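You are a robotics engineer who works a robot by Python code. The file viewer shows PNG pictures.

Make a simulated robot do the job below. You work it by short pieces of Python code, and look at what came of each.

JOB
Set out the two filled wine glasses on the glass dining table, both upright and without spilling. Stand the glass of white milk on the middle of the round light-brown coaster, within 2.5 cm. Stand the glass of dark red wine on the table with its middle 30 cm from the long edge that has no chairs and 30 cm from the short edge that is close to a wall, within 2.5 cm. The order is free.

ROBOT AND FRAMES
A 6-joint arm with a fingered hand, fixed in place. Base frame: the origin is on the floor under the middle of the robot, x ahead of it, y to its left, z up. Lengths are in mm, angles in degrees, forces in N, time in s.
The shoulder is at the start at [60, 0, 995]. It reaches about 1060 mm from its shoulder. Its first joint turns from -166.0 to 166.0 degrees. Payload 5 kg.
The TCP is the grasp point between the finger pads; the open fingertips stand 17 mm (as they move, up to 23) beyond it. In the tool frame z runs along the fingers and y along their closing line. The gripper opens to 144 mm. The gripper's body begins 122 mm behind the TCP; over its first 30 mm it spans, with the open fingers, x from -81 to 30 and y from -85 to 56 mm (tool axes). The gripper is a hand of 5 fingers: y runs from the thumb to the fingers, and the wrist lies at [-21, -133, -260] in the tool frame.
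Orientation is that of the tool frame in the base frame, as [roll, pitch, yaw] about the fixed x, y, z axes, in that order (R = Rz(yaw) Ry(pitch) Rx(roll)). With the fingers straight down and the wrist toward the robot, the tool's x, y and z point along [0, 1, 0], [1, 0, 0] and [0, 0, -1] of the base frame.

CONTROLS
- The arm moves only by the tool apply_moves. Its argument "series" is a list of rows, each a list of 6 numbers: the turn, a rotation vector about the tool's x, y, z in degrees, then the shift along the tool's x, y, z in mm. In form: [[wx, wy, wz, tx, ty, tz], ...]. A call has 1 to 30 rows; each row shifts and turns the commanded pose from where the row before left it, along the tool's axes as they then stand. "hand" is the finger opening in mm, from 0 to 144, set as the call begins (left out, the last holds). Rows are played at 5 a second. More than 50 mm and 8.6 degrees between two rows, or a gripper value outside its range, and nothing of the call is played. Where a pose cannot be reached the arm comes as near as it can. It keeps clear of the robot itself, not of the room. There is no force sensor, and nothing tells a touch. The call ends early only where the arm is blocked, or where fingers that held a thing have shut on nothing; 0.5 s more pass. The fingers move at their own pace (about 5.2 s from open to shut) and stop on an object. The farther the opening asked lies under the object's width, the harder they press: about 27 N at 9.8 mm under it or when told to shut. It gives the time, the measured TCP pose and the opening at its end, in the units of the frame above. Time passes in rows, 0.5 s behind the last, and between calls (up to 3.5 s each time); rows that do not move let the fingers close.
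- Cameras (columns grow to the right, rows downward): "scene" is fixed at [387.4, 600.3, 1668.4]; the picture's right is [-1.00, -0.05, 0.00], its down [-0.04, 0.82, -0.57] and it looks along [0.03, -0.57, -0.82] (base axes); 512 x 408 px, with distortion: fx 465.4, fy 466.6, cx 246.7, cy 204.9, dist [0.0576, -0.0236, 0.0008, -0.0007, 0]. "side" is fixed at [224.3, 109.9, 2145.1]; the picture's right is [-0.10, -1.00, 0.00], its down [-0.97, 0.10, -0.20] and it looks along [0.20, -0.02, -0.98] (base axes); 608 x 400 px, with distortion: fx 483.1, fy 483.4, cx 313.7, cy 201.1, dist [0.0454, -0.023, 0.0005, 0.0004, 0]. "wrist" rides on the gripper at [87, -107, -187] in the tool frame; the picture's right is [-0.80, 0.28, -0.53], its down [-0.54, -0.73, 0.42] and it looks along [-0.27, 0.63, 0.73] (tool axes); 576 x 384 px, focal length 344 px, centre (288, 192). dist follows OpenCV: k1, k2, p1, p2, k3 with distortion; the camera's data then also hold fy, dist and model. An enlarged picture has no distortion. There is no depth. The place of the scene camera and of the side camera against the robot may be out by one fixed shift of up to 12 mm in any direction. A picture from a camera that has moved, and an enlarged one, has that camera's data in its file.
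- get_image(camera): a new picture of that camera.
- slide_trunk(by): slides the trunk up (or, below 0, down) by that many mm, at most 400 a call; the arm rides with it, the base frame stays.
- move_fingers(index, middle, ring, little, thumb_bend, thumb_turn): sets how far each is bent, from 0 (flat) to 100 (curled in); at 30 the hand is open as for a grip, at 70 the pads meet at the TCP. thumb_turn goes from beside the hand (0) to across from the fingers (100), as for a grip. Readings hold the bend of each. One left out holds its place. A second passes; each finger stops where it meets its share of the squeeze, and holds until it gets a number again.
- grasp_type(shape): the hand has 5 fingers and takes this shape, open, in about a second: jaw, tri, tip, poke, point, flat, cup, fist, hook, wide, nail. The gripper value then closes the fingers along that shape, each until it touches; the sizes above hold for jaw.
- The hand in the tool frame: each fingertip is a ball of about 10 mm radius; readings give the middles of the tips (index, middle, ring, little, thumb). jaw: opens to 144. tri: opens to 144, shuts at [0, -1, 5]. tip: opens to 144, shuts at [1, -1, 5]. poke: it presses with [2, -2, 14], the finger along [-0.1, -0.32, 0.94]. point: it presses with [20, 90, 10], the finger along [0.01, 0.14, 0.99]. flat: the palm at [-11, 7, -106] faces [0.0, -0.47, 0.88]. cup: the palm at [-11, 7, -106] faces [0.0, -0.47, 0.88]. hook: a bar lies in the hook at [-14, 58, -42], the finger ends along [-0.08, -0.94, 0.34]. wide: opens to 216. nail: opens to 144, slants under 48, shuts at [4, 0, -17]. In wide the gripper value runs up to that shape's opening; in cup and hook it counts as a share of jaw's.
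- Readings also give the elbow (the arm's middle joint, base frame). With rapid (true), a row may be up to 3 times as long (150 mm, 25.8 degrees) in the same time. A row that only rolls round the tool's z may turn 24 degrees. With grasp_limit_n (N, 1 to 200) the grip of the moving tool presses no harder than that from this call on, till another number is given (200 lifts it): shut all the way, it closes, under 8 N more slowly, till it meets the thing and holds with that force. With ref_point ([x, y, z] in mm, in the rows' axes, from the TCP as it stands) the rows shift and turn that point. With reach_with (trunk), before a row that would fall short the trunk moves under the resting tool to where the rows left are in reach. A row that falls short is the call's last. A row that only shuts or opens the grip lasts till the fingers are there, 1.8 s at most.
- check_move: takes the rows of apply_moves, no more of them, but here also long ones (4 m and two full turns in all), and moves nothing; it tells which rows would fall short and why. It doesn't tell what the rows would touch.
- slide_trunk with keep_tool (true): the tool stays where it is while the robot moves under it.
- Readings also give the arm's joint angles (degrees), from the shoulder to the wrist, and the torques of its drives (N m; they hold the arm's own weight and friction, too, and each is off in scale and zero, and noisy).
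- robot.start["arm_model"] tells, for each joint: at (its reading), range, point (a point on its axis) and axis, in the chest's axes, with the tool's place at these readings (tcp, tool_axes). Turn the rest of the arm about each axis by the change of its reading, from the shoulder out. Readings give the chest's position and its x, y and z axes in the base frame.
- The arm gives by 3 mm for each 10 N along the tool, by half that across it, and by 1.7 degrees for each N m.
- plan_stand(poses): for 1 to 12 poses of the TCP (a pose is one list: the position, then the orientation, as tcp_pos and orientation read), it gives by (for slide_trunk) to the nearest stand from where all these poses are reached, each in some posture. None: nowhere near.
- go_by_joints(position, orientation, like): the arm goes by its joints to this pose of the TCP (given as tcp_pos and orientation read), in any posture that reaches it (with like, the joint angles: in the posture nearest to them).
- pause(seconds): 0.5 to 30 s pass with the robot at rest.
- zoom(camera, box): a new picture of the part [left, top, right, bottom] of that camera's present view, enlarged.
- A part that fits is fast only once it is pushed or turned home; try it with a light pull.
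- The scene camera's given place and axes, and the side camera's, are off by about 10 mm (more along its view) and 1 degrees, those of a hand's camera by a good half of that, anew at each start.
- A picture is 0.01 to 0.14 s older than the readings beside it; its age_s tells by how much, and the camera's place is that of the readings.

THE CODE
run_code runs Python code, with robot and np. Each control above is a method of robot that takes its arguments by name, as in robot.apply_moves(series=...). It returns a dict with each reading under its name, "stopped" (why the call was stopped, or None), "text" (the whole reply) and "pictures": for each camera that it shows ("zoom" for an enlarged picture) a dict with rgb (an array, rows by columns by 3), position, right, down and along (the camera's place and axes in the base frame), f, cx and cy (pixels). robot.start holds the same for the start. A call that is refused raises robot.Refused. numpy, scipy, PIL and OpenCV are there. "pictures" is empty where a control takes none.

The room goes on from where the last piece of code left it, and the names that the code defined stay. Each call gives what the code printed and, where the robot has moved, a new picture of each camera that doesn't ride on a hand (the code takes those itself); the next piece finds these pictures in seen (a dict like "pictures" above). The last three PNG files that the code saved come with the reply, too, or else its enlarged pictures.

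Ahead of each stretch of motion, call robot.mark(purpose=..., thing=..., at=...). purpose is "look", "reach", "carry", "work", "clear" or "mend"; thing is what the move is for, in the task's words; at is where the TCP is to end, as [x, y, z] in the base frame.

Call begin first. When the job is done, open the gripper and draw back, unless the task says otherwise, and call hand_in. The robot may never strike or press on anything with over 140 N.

Request:
begin()

```text
The code runs in /workdir/runs/start0.
clock: 0.0
tcp_pos: [457.1, -17.7, 1036.6]
orientation: [180.0, 0.0, 90.0]
finger_gap: 143.6
shape: jaw
bend: [30.0, 30.0, 30.0, 30.0, 30.0, 97.0]
fingertips: [[8.9, 80.9, 5.2], [-15.1, 82.3, 5.6], [-39.1, 83.1, 0.0], [-61.5, 80.5, -26.0], [0.3, -83.0, 3.0]]
joint angles: [8.6, -30.4, 0.0, 129.1, -6.4, 52.3, -26.0]
joint torques: [-0.86, -7.71, -0.61, -18.17, 0.64, -1.9, -0.02]
elbow: [-82.4, 21.4, 1318.4]
trunk travel left (down, up): [-404.0, 186.0]
chest position: [0.4, -0.4, 996.1]
chest axes: [[1.0, 0.0004, -0.0001], [-0.0004, 1.0, -0.0004], [0.0001, 0.0004, 1.0]]
at 0 s; pictures: scene, side
```

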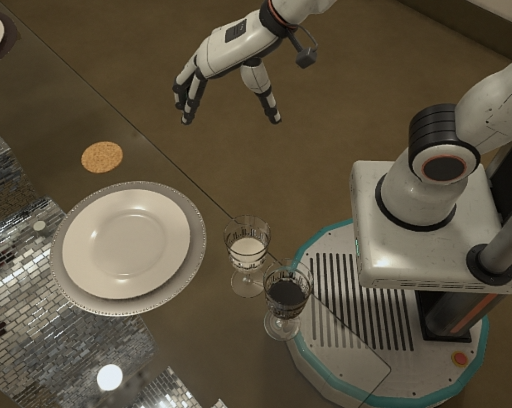

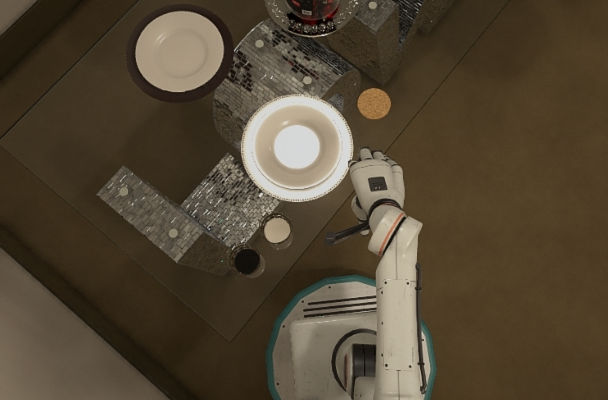

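```python
from PIL import Image
import cv2, json
print(robot.start.keys())
print(robot.start['arm_model'])
for k,v in robot.start['pictures'].items():
    print(k,{a:b for a,b in v.items() if a!='rgb'})
def save(p,name,s=1):
    im=Image.fromarray(np.array(p['rgb']).astype(np.uint8))
    if s!=1: im=im.resize((int(im.width*s),int(im.height*s)),Image.LANCZOS)
    im.save(name)
S0=robot.start['pictures']
save(S0['scene'],'scene.png',2.5)
save(S0['side'],'side.png',2.5)
w=robot.get_image(camera='wrist')
W0=w['pictures']['wrist']
print({a:b for a,b in W0.items() if a!='rgb'})
save(W0,'wrist.png',2)
```

```text
dict_keys(['stopped', 'text', 'clock', 'tcp_pos', 'orientation', 'finger_gap', 'shape', 'bend', 'fingertips', 'joint angles', 'joint torques', 'elbow', 'trunk travel left (down, up)', 'chest position', 'chest axes', 'pictures', 'arm_model'])
{'at': [8.65, -30.38, 0.0, 129.06, -6.41, 52.31, -26.0], 'range': [[-164.0, 164.0], [-84.0, 118.0], [0.0, 0.0], [2.0, 147.0], [-164.0, 164.0], [-164.0, 164.0], [-172.0, 172.0]], 'point': [[60.0, -0.3, -171.4], [59.9, -0.4, 0.2], [6.9, 7.7, 91.8], [-83.6, 21.3, 325.2], [50.6, 0.9, 344.1], [323.3, -40.5, 302.0], [365.4, -40.5, 246.1]], 'axis': [[0.0001, 0.0004, -1.0], [0.1503, 0.9886, 0.0004], [0.0, 0.0, 0.0], [0.1503, 0.9886, 0.0004], [0.9773, -0.1486, -0.1508], [0.6038, 0.7787, -0.1707], [0.6019, 0.0006, -0.7986]], 'slides': [False, False, False, False, False, False, False], 'tcp': [456.6, -19.1, 41.8], 'tool_axes': [[-0.0005, 1.0, 0.0004], [1.0, 0.0005, 0.0001], [0.0001, 0.0004, -1.0]]}
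scene {'position': array([ 387.4,  600.3, 1668.4]), 'right': array([-0.9988, -0.0493,  0.    ]), 'down': array([-0.0406,  0.8211, -0.5693]), 'along': array([ 0.0281, -0.5687, -0.8221]), 'f': 465.4, 'cx': 246.7, 'cy': 204.9, 'fy': 466.6, 'dist': array([ 0.0576, -0.0236,  0.0008, -0.0007,  0.    ]), 'model': 'radial', 'age_s': 0.062}
wrist {'position': array([ 348.2,   67.8, 1224.1]), 'right': array([ 0.2839, -0.7959,  0.5349]), 'down': array([-0.7256, -0.5428, -0.4228]), 'along': array([ 0.6268, -0.268 , -0.7316]), 'f': 344.3, 'cx': 288.0, 'cy': 192.0, 'age_s': 0.028}
side {'position': array([ 224.3,  109.9, 2145.1]), 'right': array([-0.0992, -0.9951,  0.    ]), 'down': array([-0.9746,  0.0972, -0.2017]), 'along': array([ 0.2007, -0.02  , -0.9794]), 'f': 483.1, 'cx': 313.7, 'cy': 201.1, 'fy': 483.4, 'dist': array([ 0.0454, -0.023 ,  0.0005,  0.0004,  0.    ]), 'model': 'radial', 'age_s': 0.093}
{'position': array([ 348.2,   67.8, 1224.1]), 'right': array([ 0.2839, -0.7959,  0.5349]), 'down': array([-0.7256, -0.5428, -0.4228]), 'along': array([ 0.6268, -0.268 , -0.7316]), 'f': 344.3, 'cx': 288.0, 'cy': 192.0, 'age_s': 0.028}
at 0 s; pictures: scene.png, side.png, wrist.png
```

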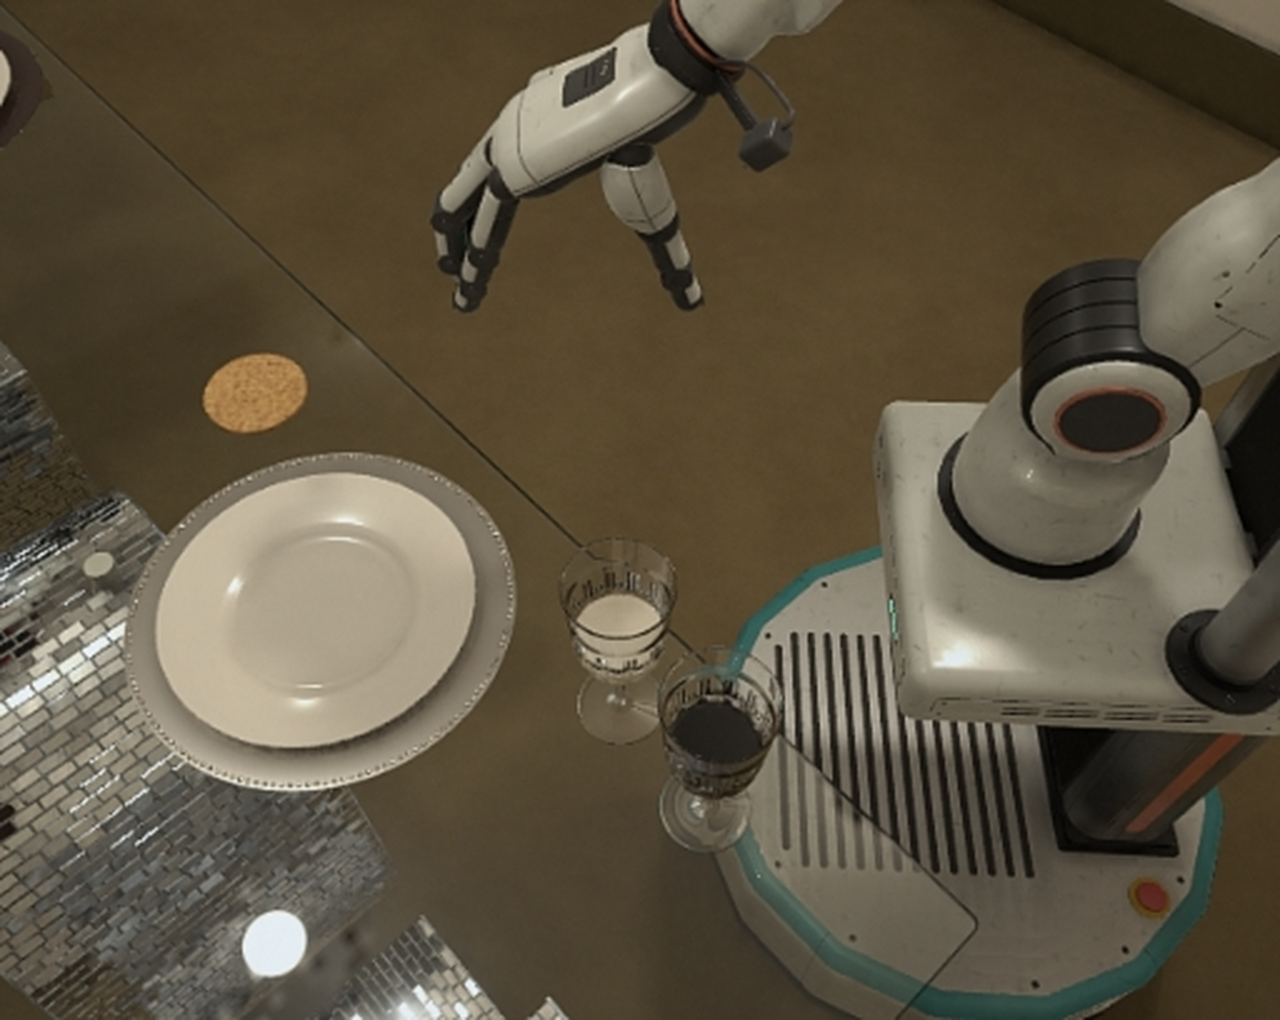

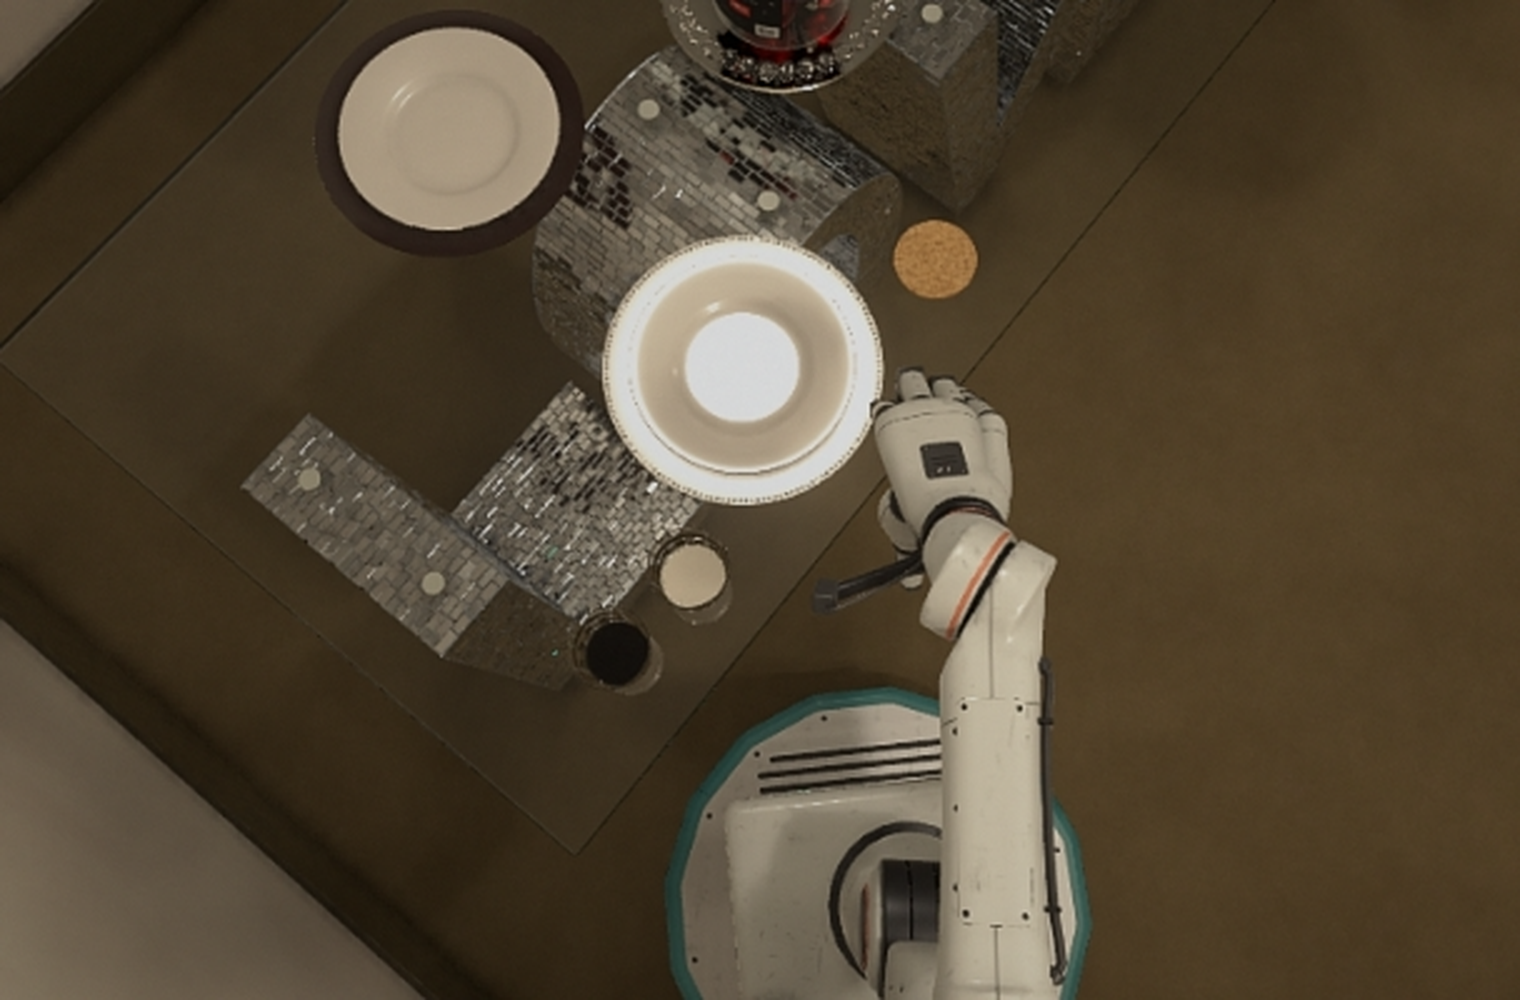

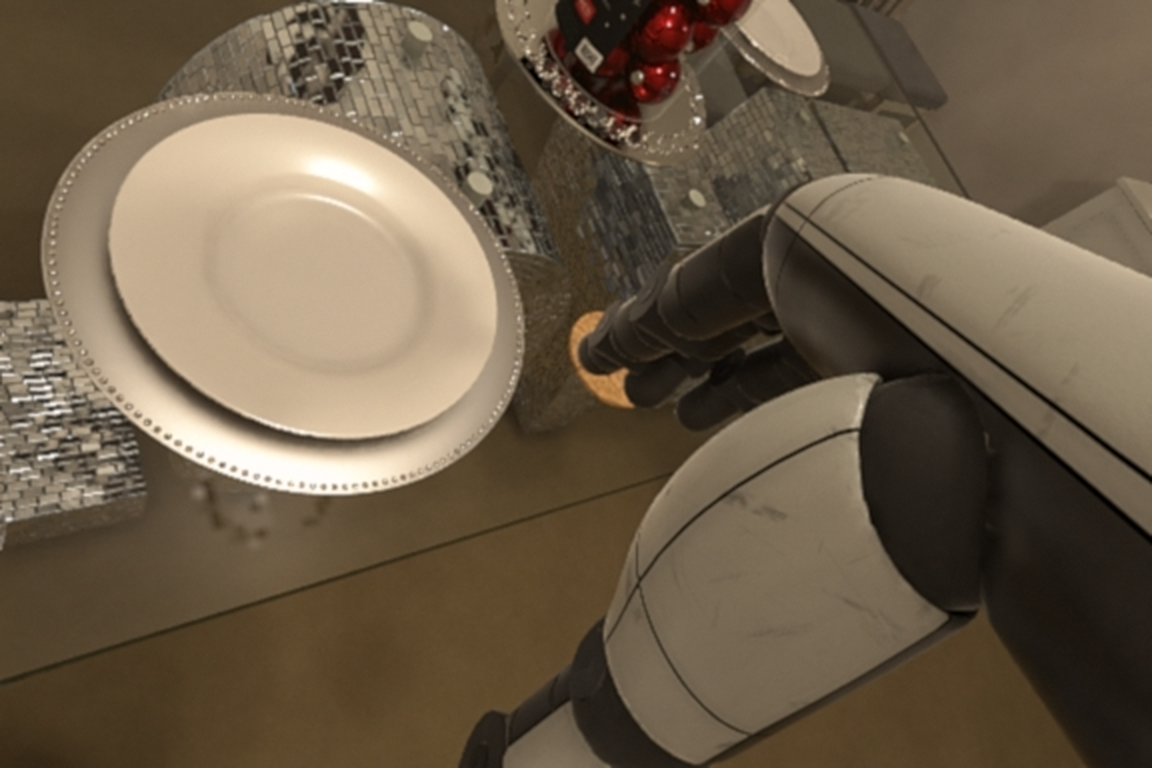

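```python
def zoom(cam,box,name=None,s=1):
    r=robot.zoom(camera=cam,box=box)
    p=r['pictures']['zoom']
    if name: save(p,name,s)
    return p
Z1=zoom('scene',[205,205,335,350],'z1.png',2)
print({a:b for a,b in Z1.items() if a!='rgb'},Z1['rgb'].shape)
Z2=zoom('side',[215,200,315,290],'z2.png',2)
print({a:b for a,b in Z2.items() if a!='rgb'},Z2['rgb'].shape)
Z3=zoom('side',[0,0,240,180],'z3.png',2)
```

```text
{'position': array([ 387.4,  600.3, 1668.4]), 'right': array([-0.9988, -0.0493,  0.    ]), 'down': array([-0.0406,  0.8211, -0.5693]), 'along': array([ 0.0281, -0.5687, -0.8221]), 'f': 1325.7, 'cx': 189.7, 'cy': -0.3, 'age_s': 0.062} (410, 512, 3)
{'position': array([ 224.3,  109.9, 2145.1]), 'right': array([-0.0992, -0.9951,  0.    ]), 'down': array([-0.9746,  0.0972, -0.2017]), 'along': array([ 0.2007, -0.02  , -0.9794]), 'f': 2134.1, 'cx': 518.7, 'cy': 4.9, 'age_s': 0.093} (397, 608, 3)
at 0 s; pictures: z1.png, z2.png, z3.png
```

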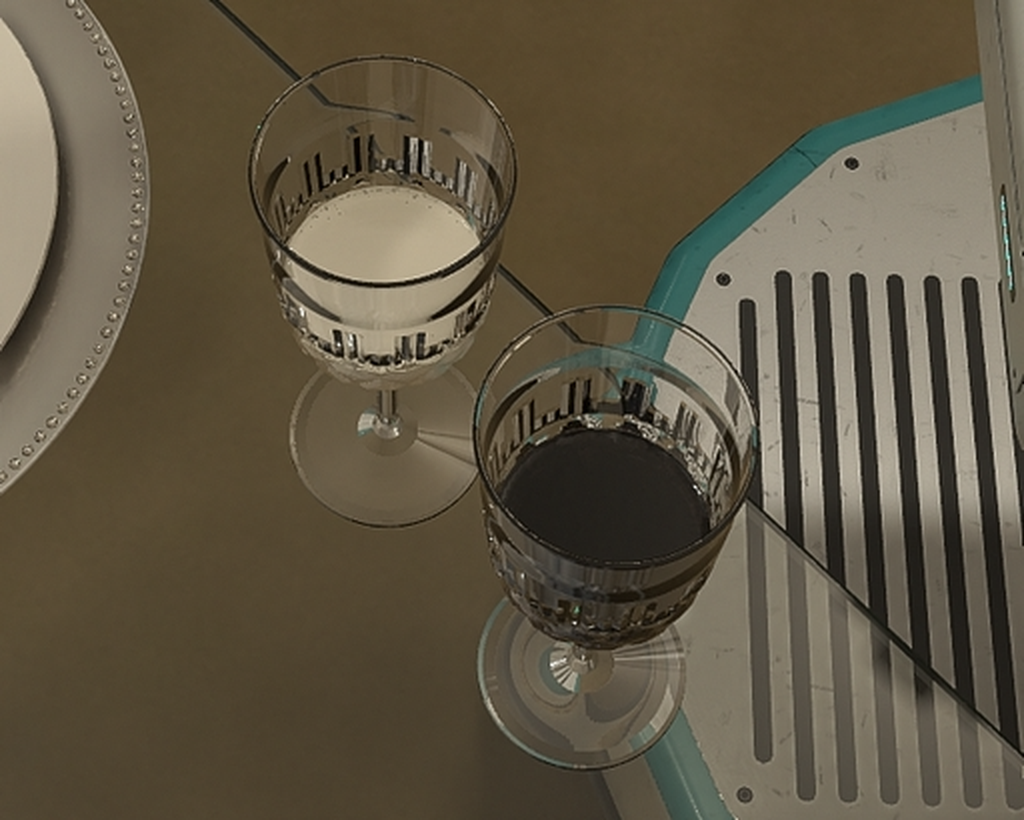

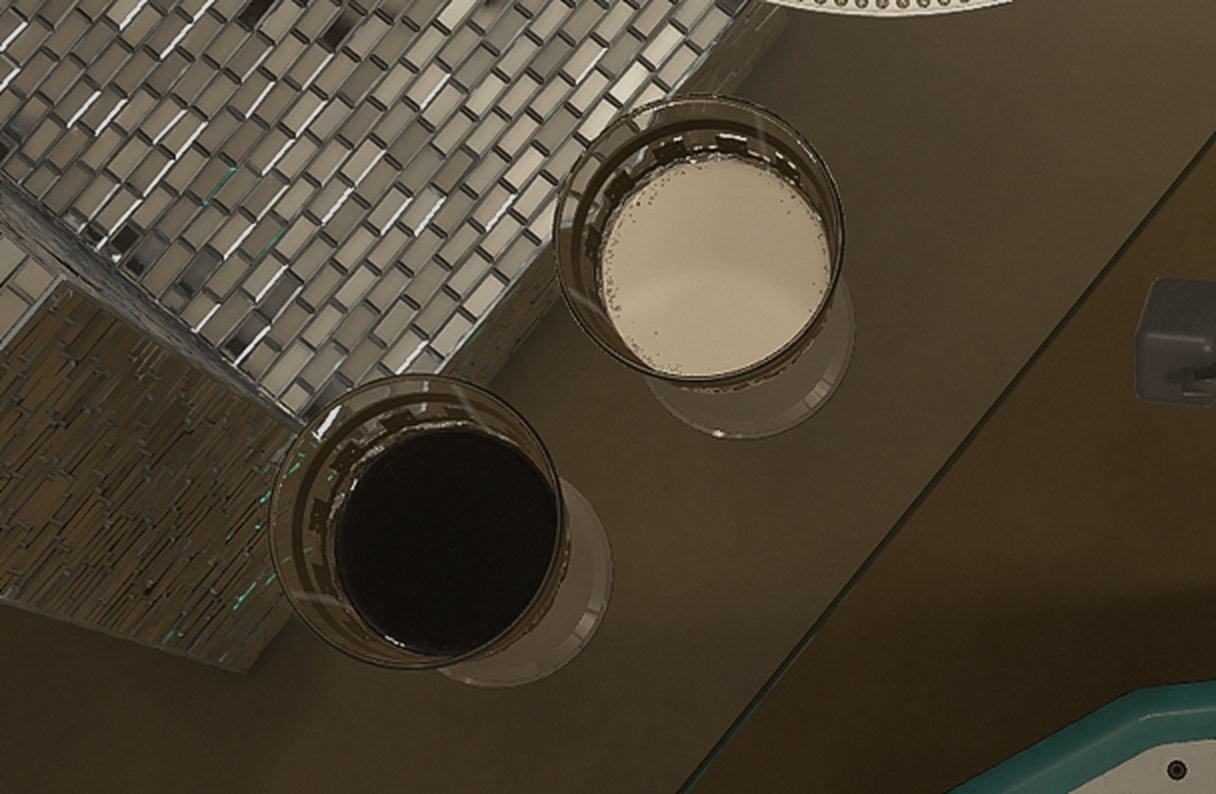

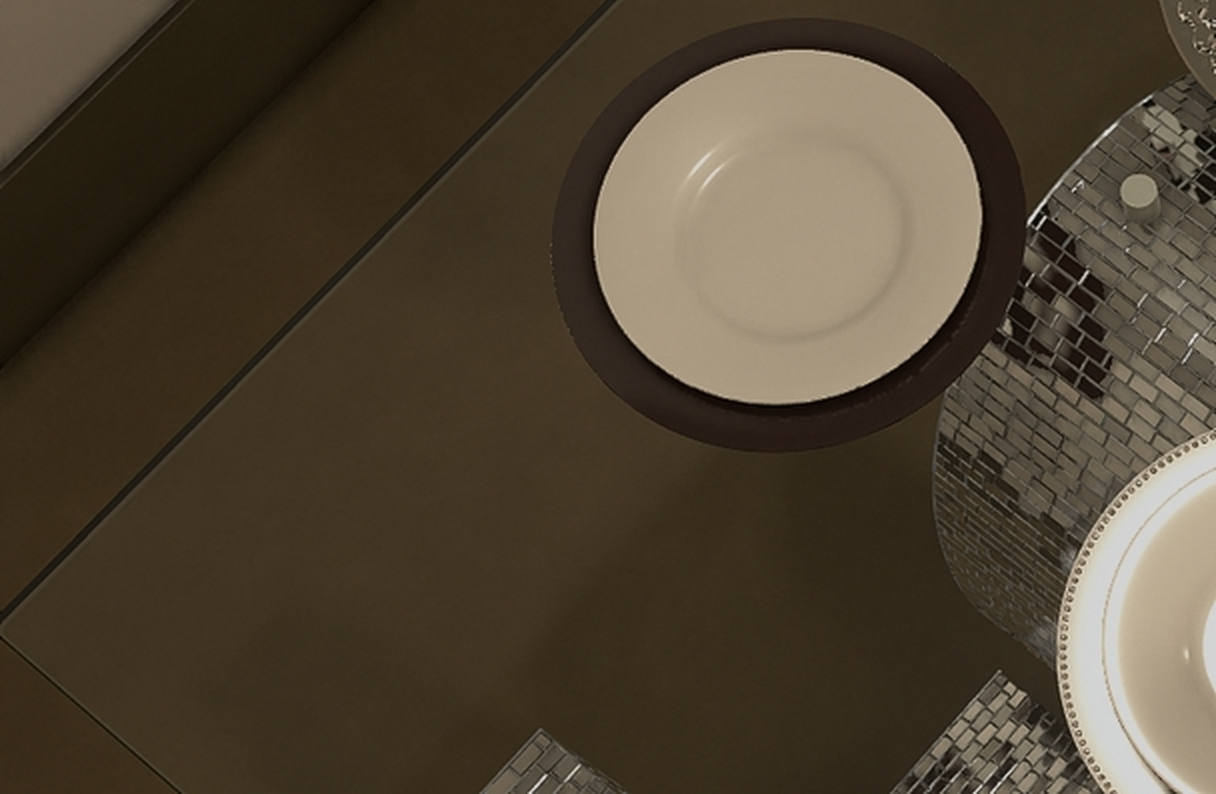

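```python
Z4=zoom('wrist',[330,0,576,140],'z4.png',2)
Z5=zoom('side',[330,0,608,180],'z5.png',2)
Z6=zoom('scene',[0,0,200,160],'z6.png',2)
```

```text
at 0 s; pictures: z4.png, z5.png, z6.png
```

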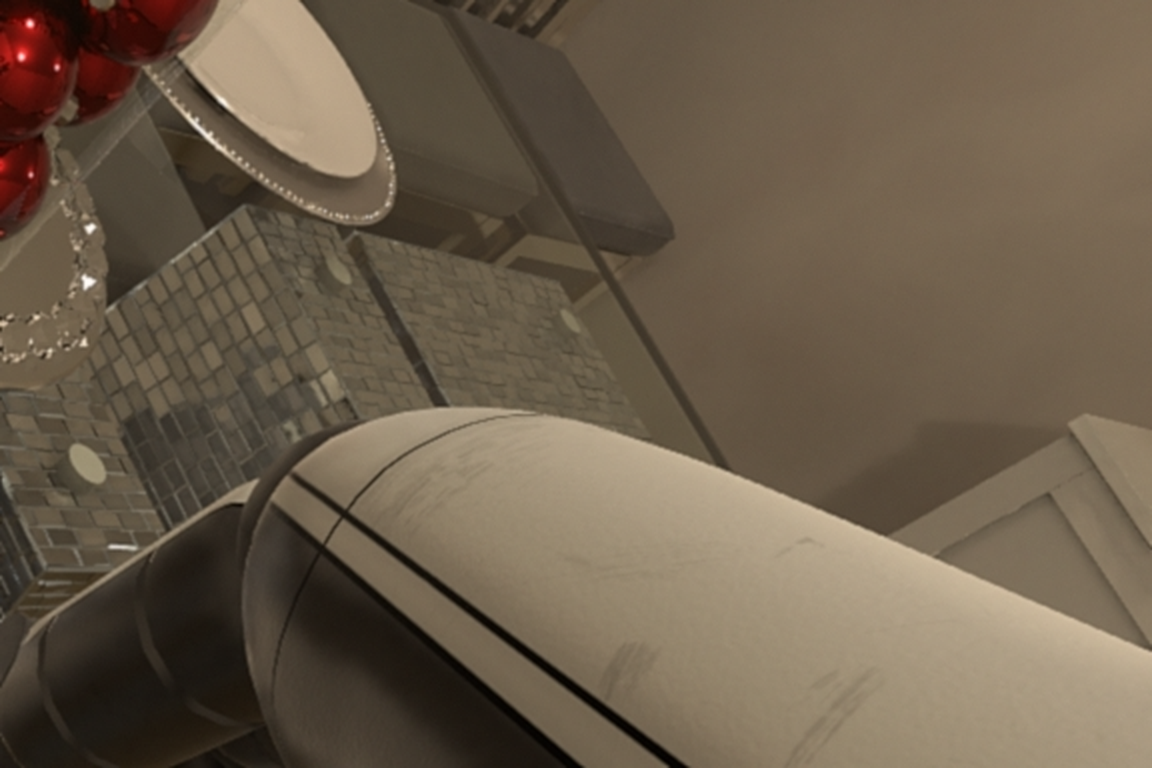

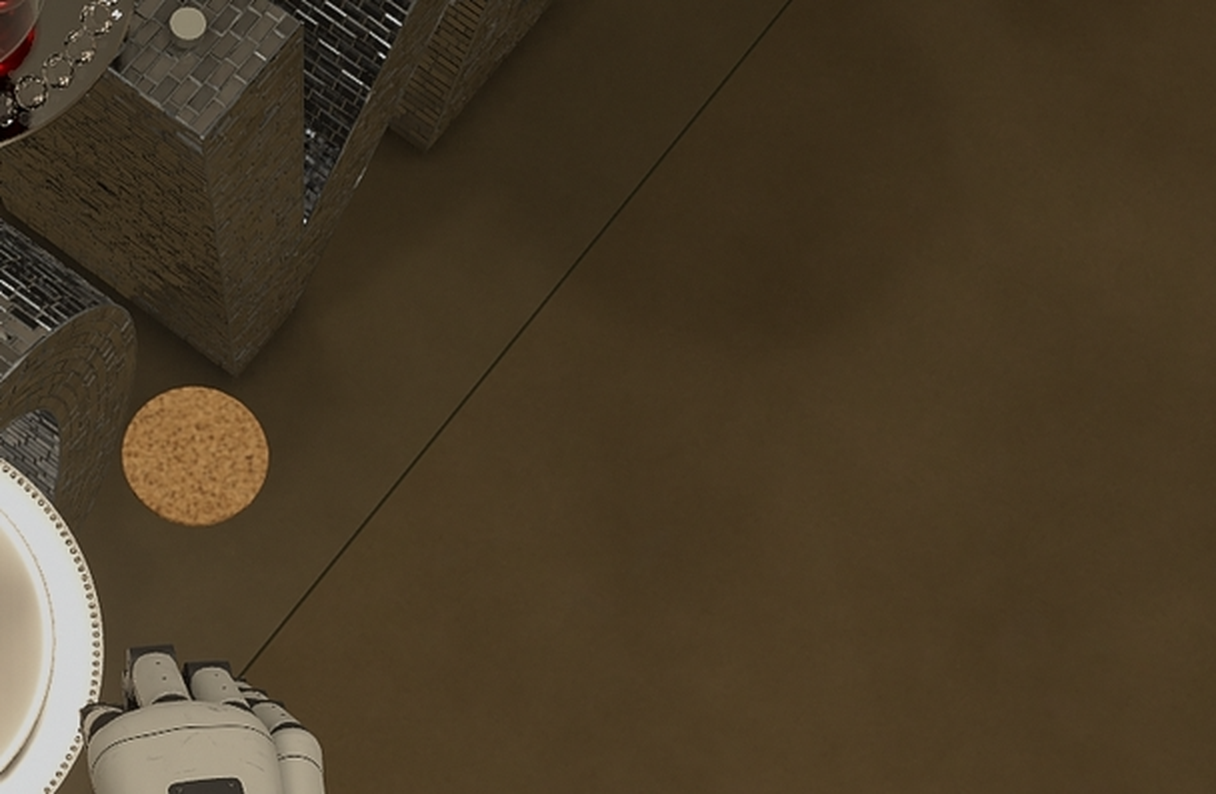

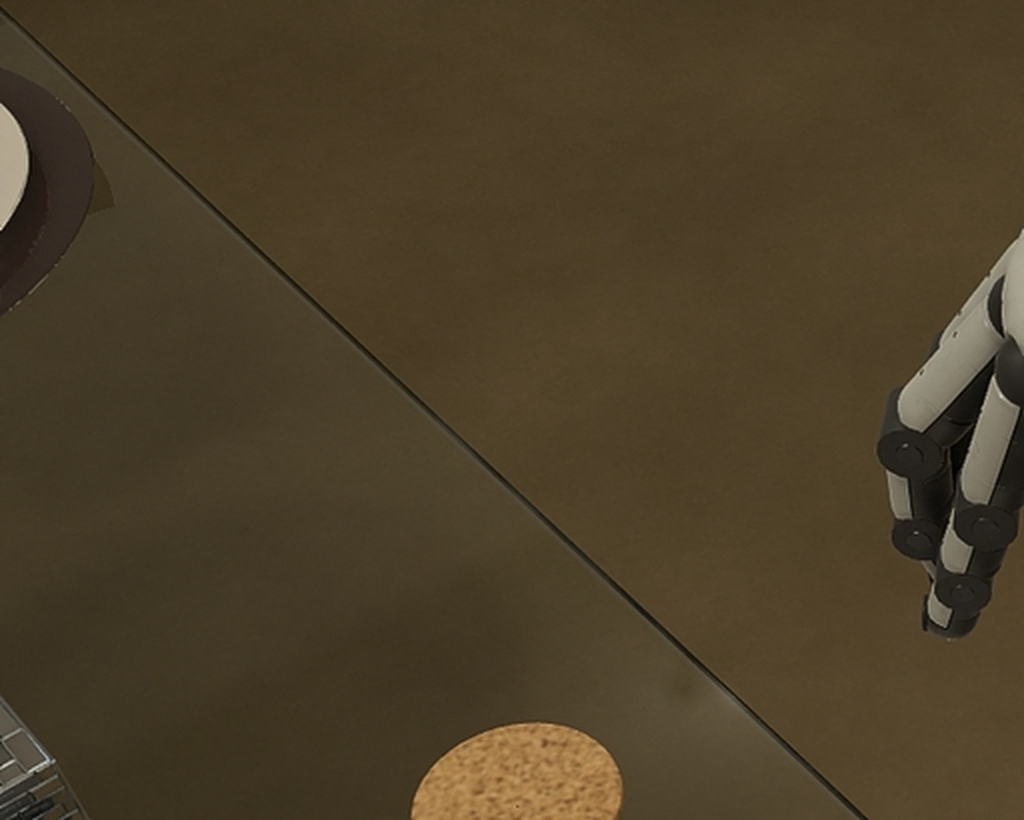

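```python
from scipy.spatial.transform import Rotation as Rot
from scipy.optimize import least_squares
def Rcam(p):
    M=np.array([p['right'],p['down'],p['along']],float).T
    U,_,Vt=np.linalg.svd(M); return U@Vt
def norm_pt(p,uv):
    uv=np.array(uv,float).reshape(-1,2)
    K=np.array([[p['f'],0,p['cx']],[0,p.get('fy',p['f']),p['cy']],[0,0,1]])
    d=np.array(p.get('dist',np.zeros(5)),float)
    return cv2.undistortPoints(uv.reshape(-1,1,2),K,d).reshape(-1,2)
def ray(p,uv):
    n=norm_pt(p,uv)[0]
    d=Rcam(p)@np.array([n[0],n[1],1.]); return np.array(p['position'],float),d/np.linalg.norm(d)
def onz(p,uv,z):
    o,d=ray(p,uv); return o+d*(z-o[2])/d[2]
def tri(obs):
    A=np.zeros((3,3));b=np.zeros(3);rs=[]
    for p,uv in obs:
        o,d=ray(p,uv);M=np.eye(3)-np.outer(d,d);A+=M;b+=M@o;rs.append((o,M))
    X=np.linalg.solve(A,b); return X,[round(float(np.linalg.norm(M@(X-o))),1) for o,M in rs]
def proj(p,X):
    X=np.array(X,float).reshape(-1,3)
    c=(X-p['position'])@Rcam(p)
    K=np.array([[p['f'],0,p['cx']],[0,p.get('fy',p['f']),p['cy']],[0,0,1]])
    d=np.array(p.get('dist',np.zeros(5)),float)
    return cv2.projectPoints(c,np.zeros(3),np.zeros(3),K,d)[0].reshape(-1,2)
np.set_printoptions(precision=2,suppress=True,linewidth=150)
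sc,sd=S0['scene'],S0['side']
print('coaster',tri([(sc,(255/2.5,392/2.5)),(sd,(935/2.5,259/2.5))]))
print('corner',tri([(sc,(980/2.5,924/2.5)),(sd,(577/2.5,857/2.5))]))
print('milk rim',tri([(Z1,(383/2,170/2)),(Z2,(700/2,237/2))]))
print('wine rim',tri([(Z1,(617/2,436/2)),(Z2,(417/2,521/2))]))
print('milk foot',tri([(Z1,(388/2,435/2)),(Z2,(748/2,330/2))]))
print('wine foot',tri([(Z1,(581/2,672/2)),(Z2,(502/2,577/2))]))
print('peg',tri([(sc,(98/2.5,565/2.5)),(sd,(769/2.5,201/2.5)),(W0,(480/2,183/2))]))
for uv in [(440,15),(730,470),(674,238),(560,50),(540,190),(150,110)]:
    print(uv,onz(Z4,np.array(uv)/2,750),onz(Z4,np.array(uv)/2,460))
print(onz(Z3,(0,316),750),onz(Z3,(310,0),750))
ZA=zoom('scene',[160,50,300,140],'z1.png',2)
ZB=zoom('side',[320,135,430,255],'z2.png',2)
ZC=zoom('scene',[330,330,430,408],'z3.png',2)
```

```text
coaster (array([ 774.75, -124.15,  800.7 ]), [0.1, 0.1])
corner (array([135.71, 343.48, 789.86]), [1.9, 1.9])
milk rim (array([407.85, 185.32, 978.14]), [1.1, 1.1])
wine rim (array([337.41, 268.99, 976.38]), [1.5, 1.5])
milk foot (array([405.92, 184.63, 791.92]), [1.1, 1.1])
wine foot (array([335.74, 268.84, 789.55]), [1.3, 1.3])
peg (array([878.26,  65.01, 774.87]), [2.4, 2.4, 4.6])
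(440, 15) [2215.63 -399.66  750.  ] [3357.92 -685.59  460.  ]
(730, 470) [1843.36 -815.68  750.  ] [ 2757.92 -1356.09   460.  ]
(674, 238) [2244.18 -768.17  750.  ] [ 3403.92 -1279.51   460.  ]
(560, 50) [2447.18 -585.65  750.  ] [3731.09 -985.36  460.  ]
(540, 190) [2040.59 -550.29  750.  ] [3075.81 -928.37  460.  ]
(150, 110) [1555.13 -132.86  750.  ] [2293.39 -255.6   460.  ]
[779.16 997.8  750.  ] [1218.2  564.5  750. ]
at 0 s; pictures: z1.png, z2.png, z3.png
```

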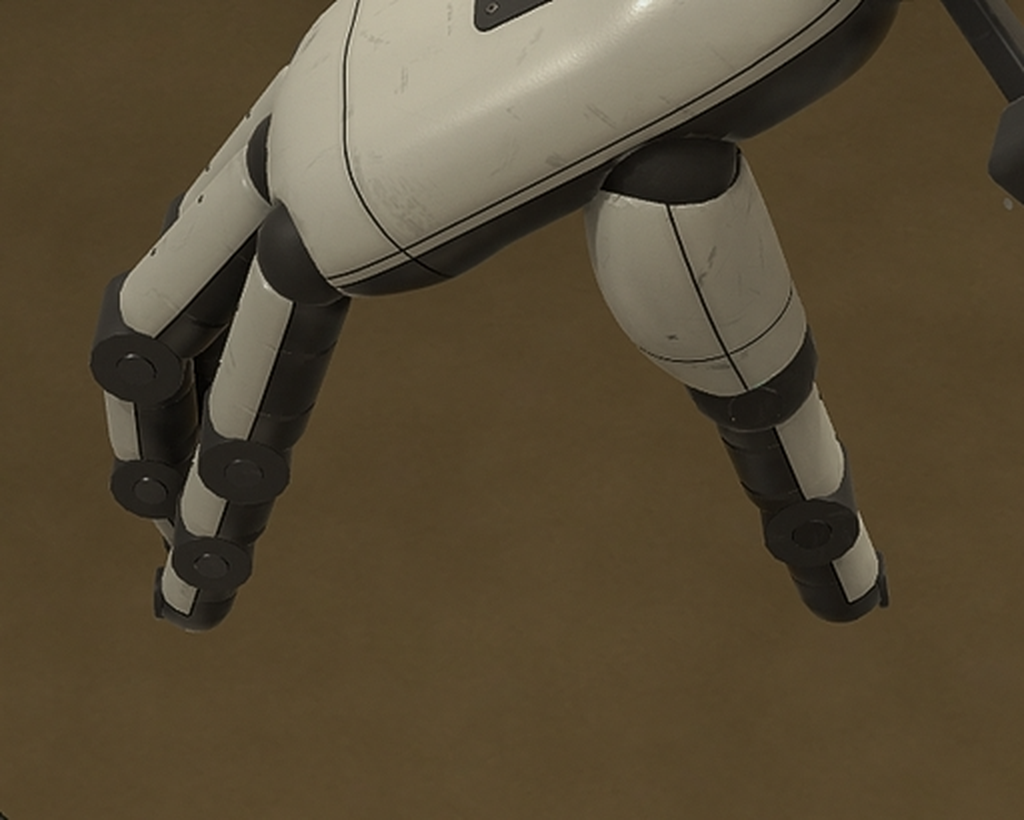

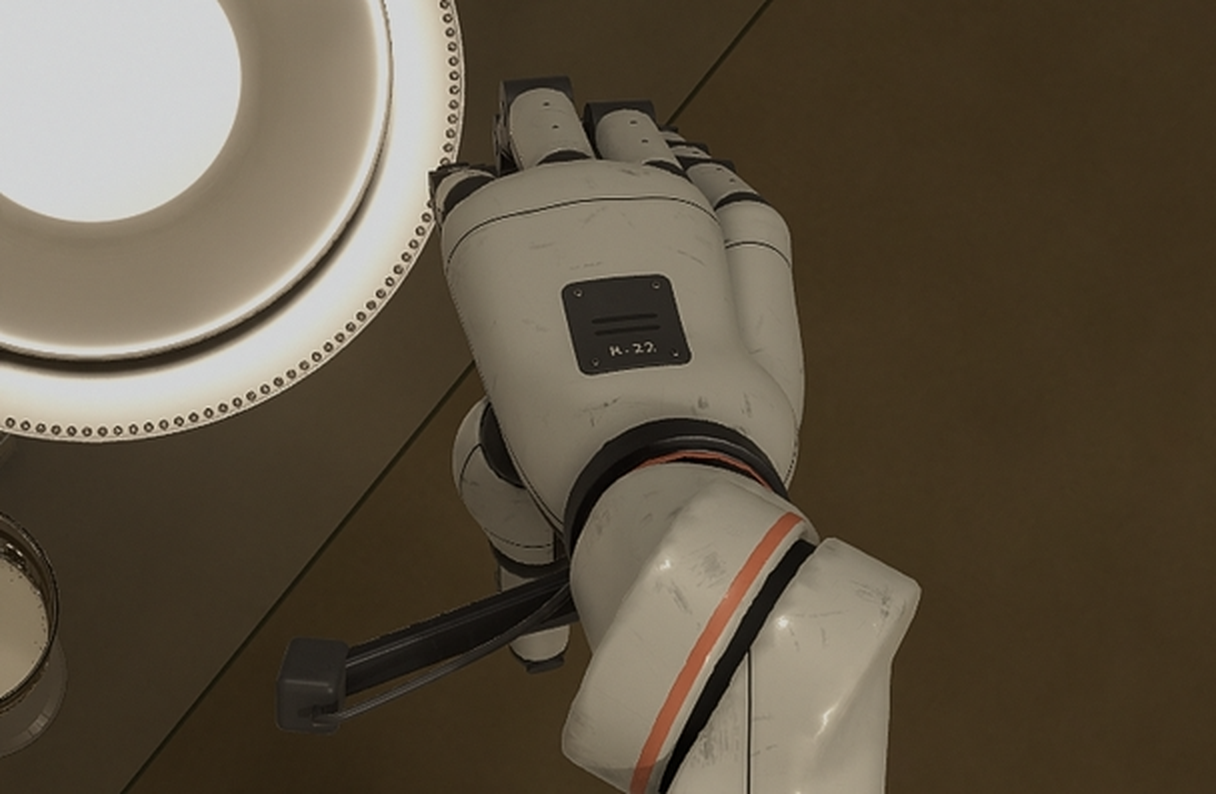

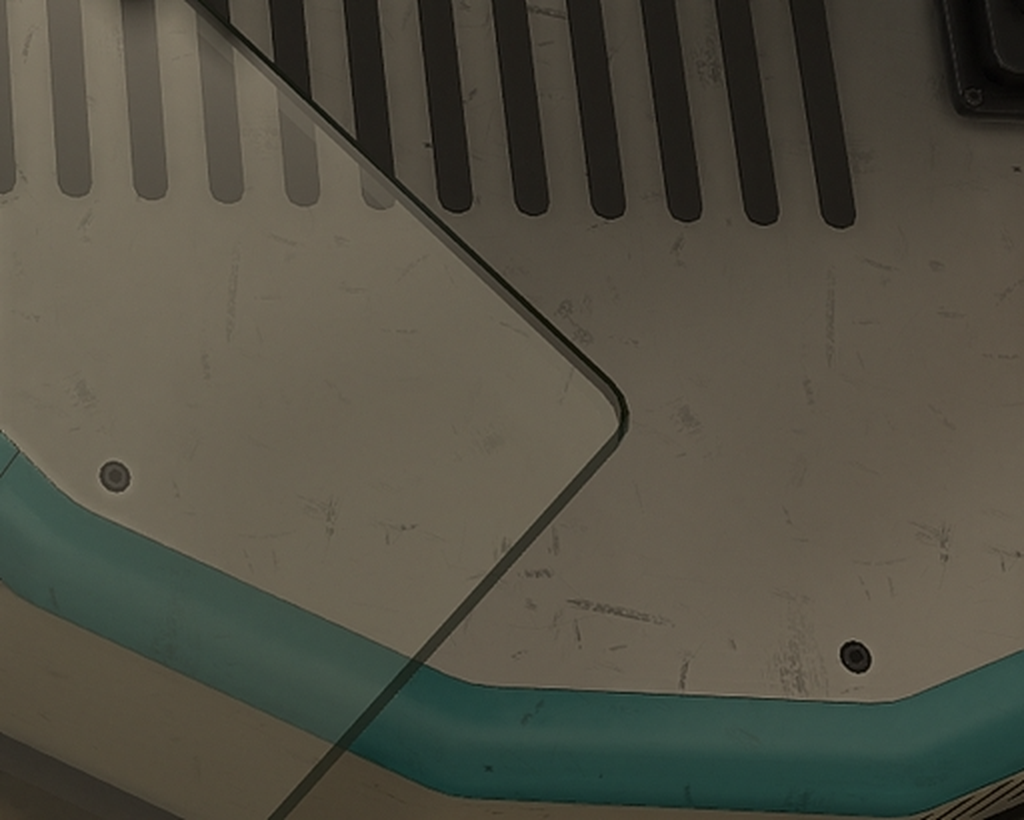

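```python
def zc(cam,c,h):
    W,H={'scene':(512,408),'side':(608,400),'wrist':(576,384)}[cam]
    w=h*W/H
    l=min(max(c[0]-w/2,0),W-w);t=min(max(c[1]-h/2,0),H-h)
    return zoom(cam,[int(round(l)),int(round(t)),int(round(l+w)),int(round(t+h))])
P={}
P['sc_milk']=zc('scene',(247,256),90)
P['sc_wine']=zc('scene',(287,300),90)
P['sd_milk']=zc('side',(277,231),66)
P['sd_wine']=zc('side',(247,261),66)
save(P['sc_milk'],'z1.png',2);save(P['sc_wine'],'z2.png',2)
P['w_top']=zoom('wrist',[100,0,400,200],'z3.png',2)
```

```text
at 0 s; pictures: z1.png, z2.png, z3.png
```

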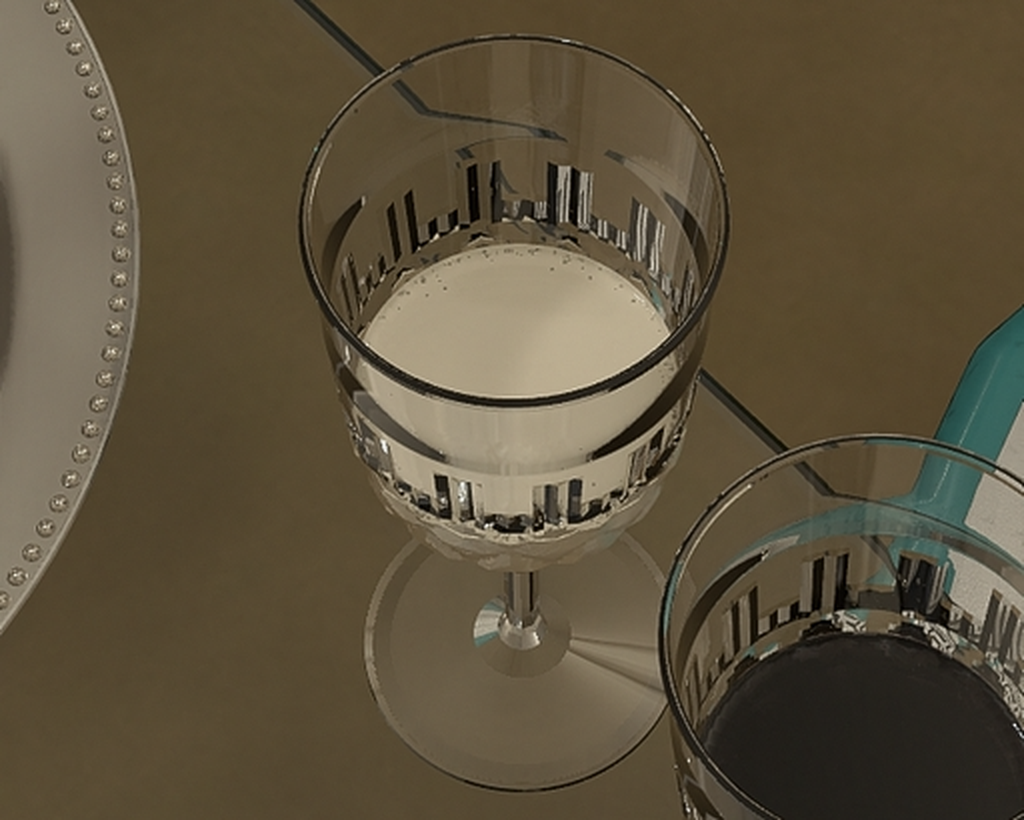

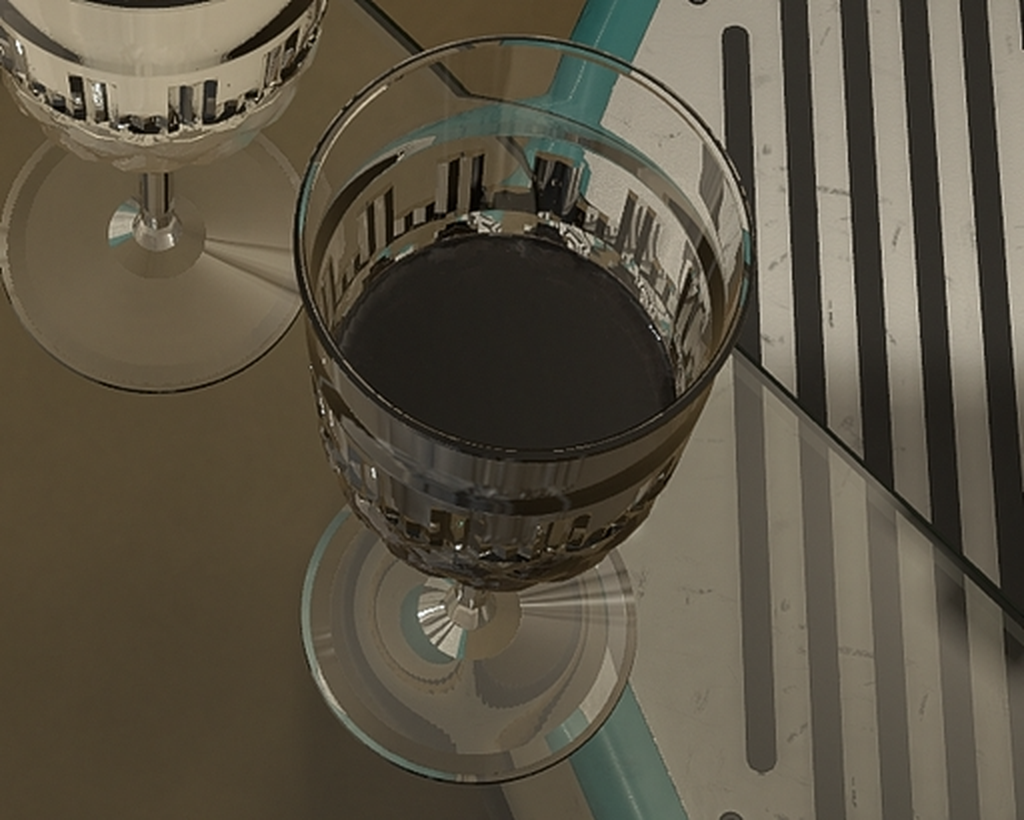

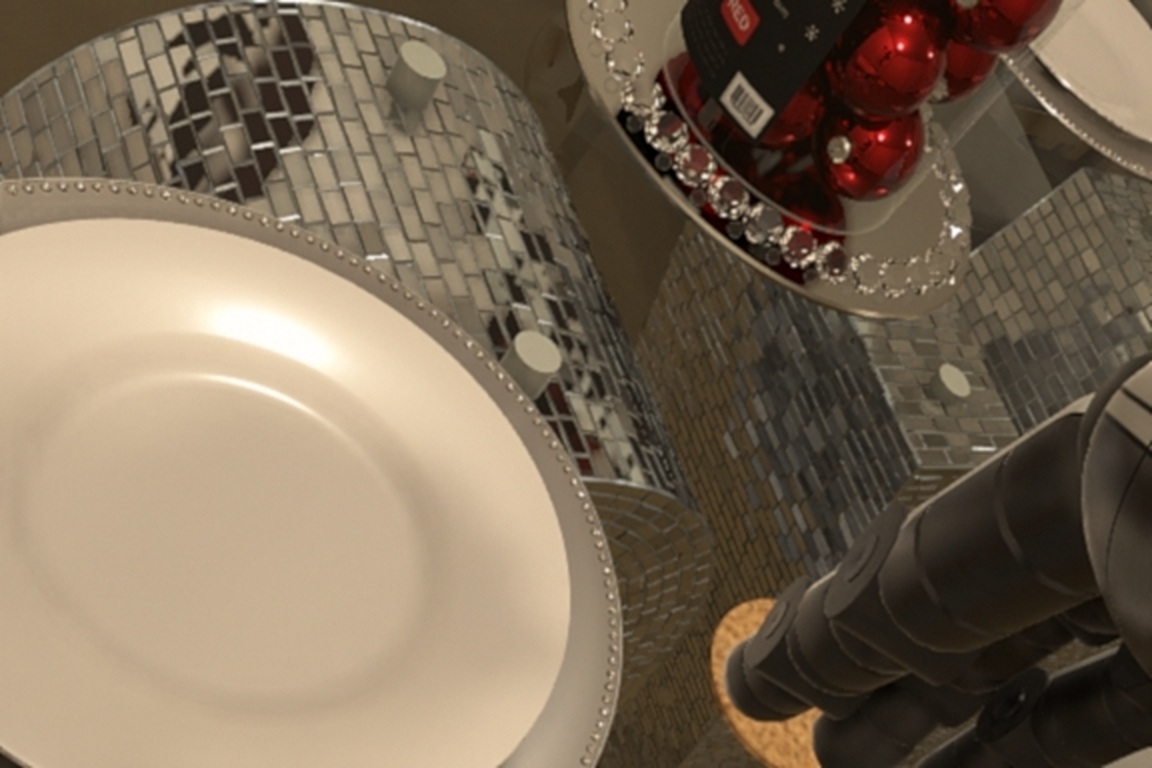

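```python
P['sc_base']=zoom('scene',[270,210,512,408],'z1.png',2)
P['sd_base']=zoom('side',[250,265,450,400],'z2.png',2)
P['sc_hand']=zoom('scene',[210,0,325,90],'z3.png',2)
```

```text
at 0 s; pictures: z1.png, z2.png, z3.png
```

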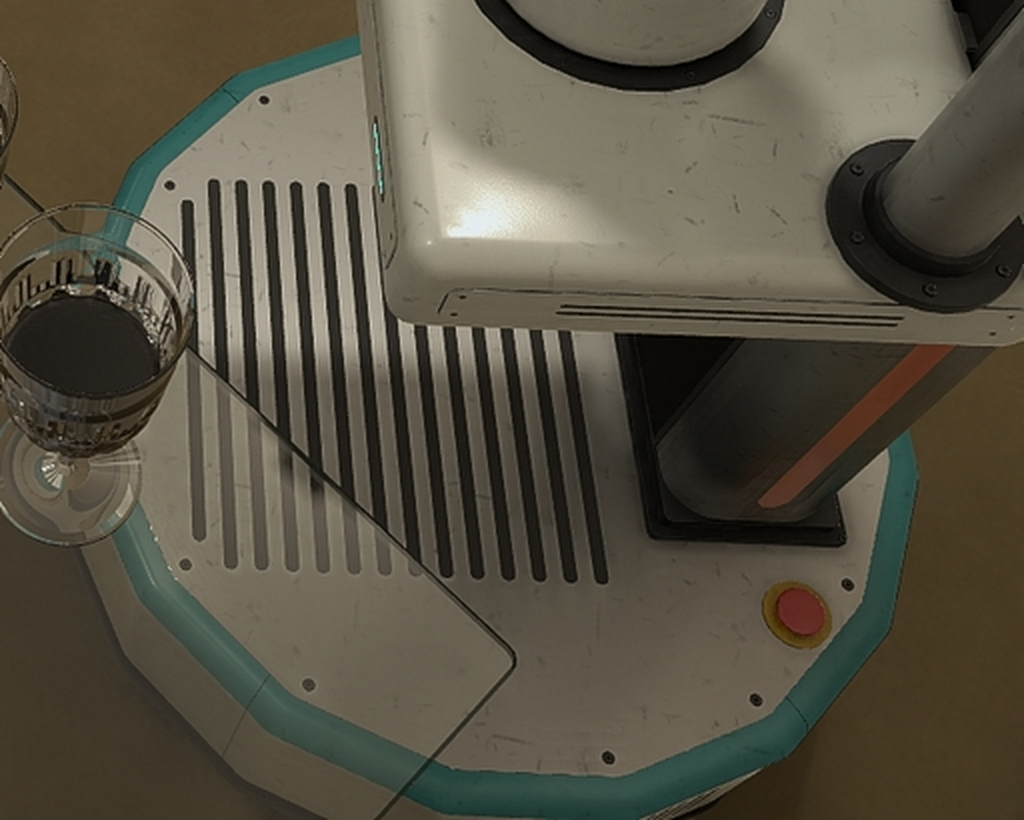

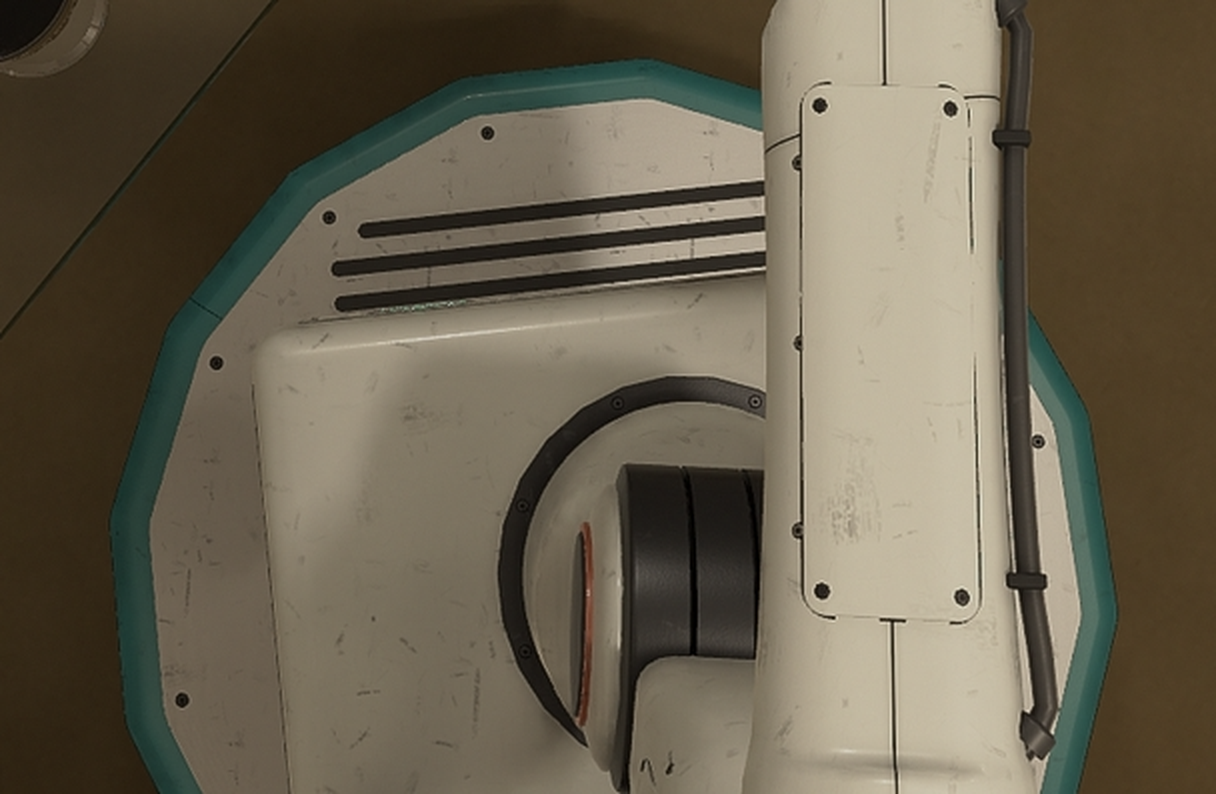

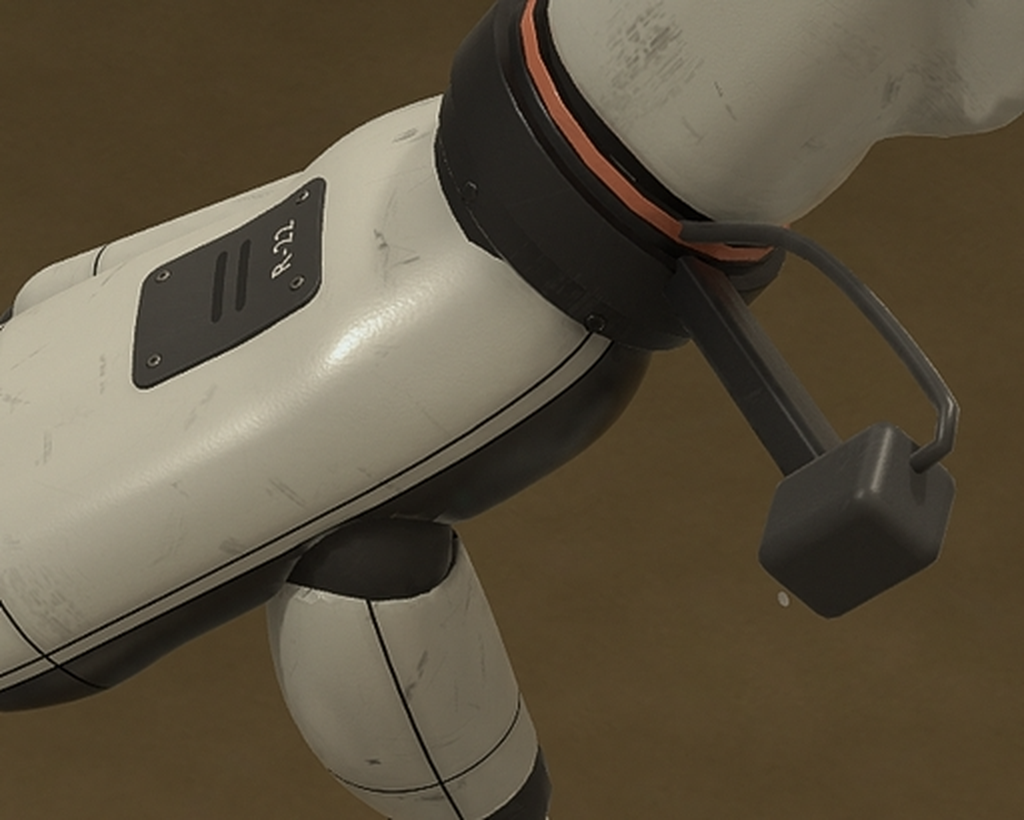

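```python
P['sd_corner']=zoom('side',[150,250,310,355],'z1.png',2)
P['sd_pegs']=zoom('side',[225,0,415,125],'z2.png',2)
P['sc_peg']=zoom('scene',[10,130,150,245],'z3.png',2)
```

```text
at 0 s; pictures: z1.png, z2.png, z3.png
```

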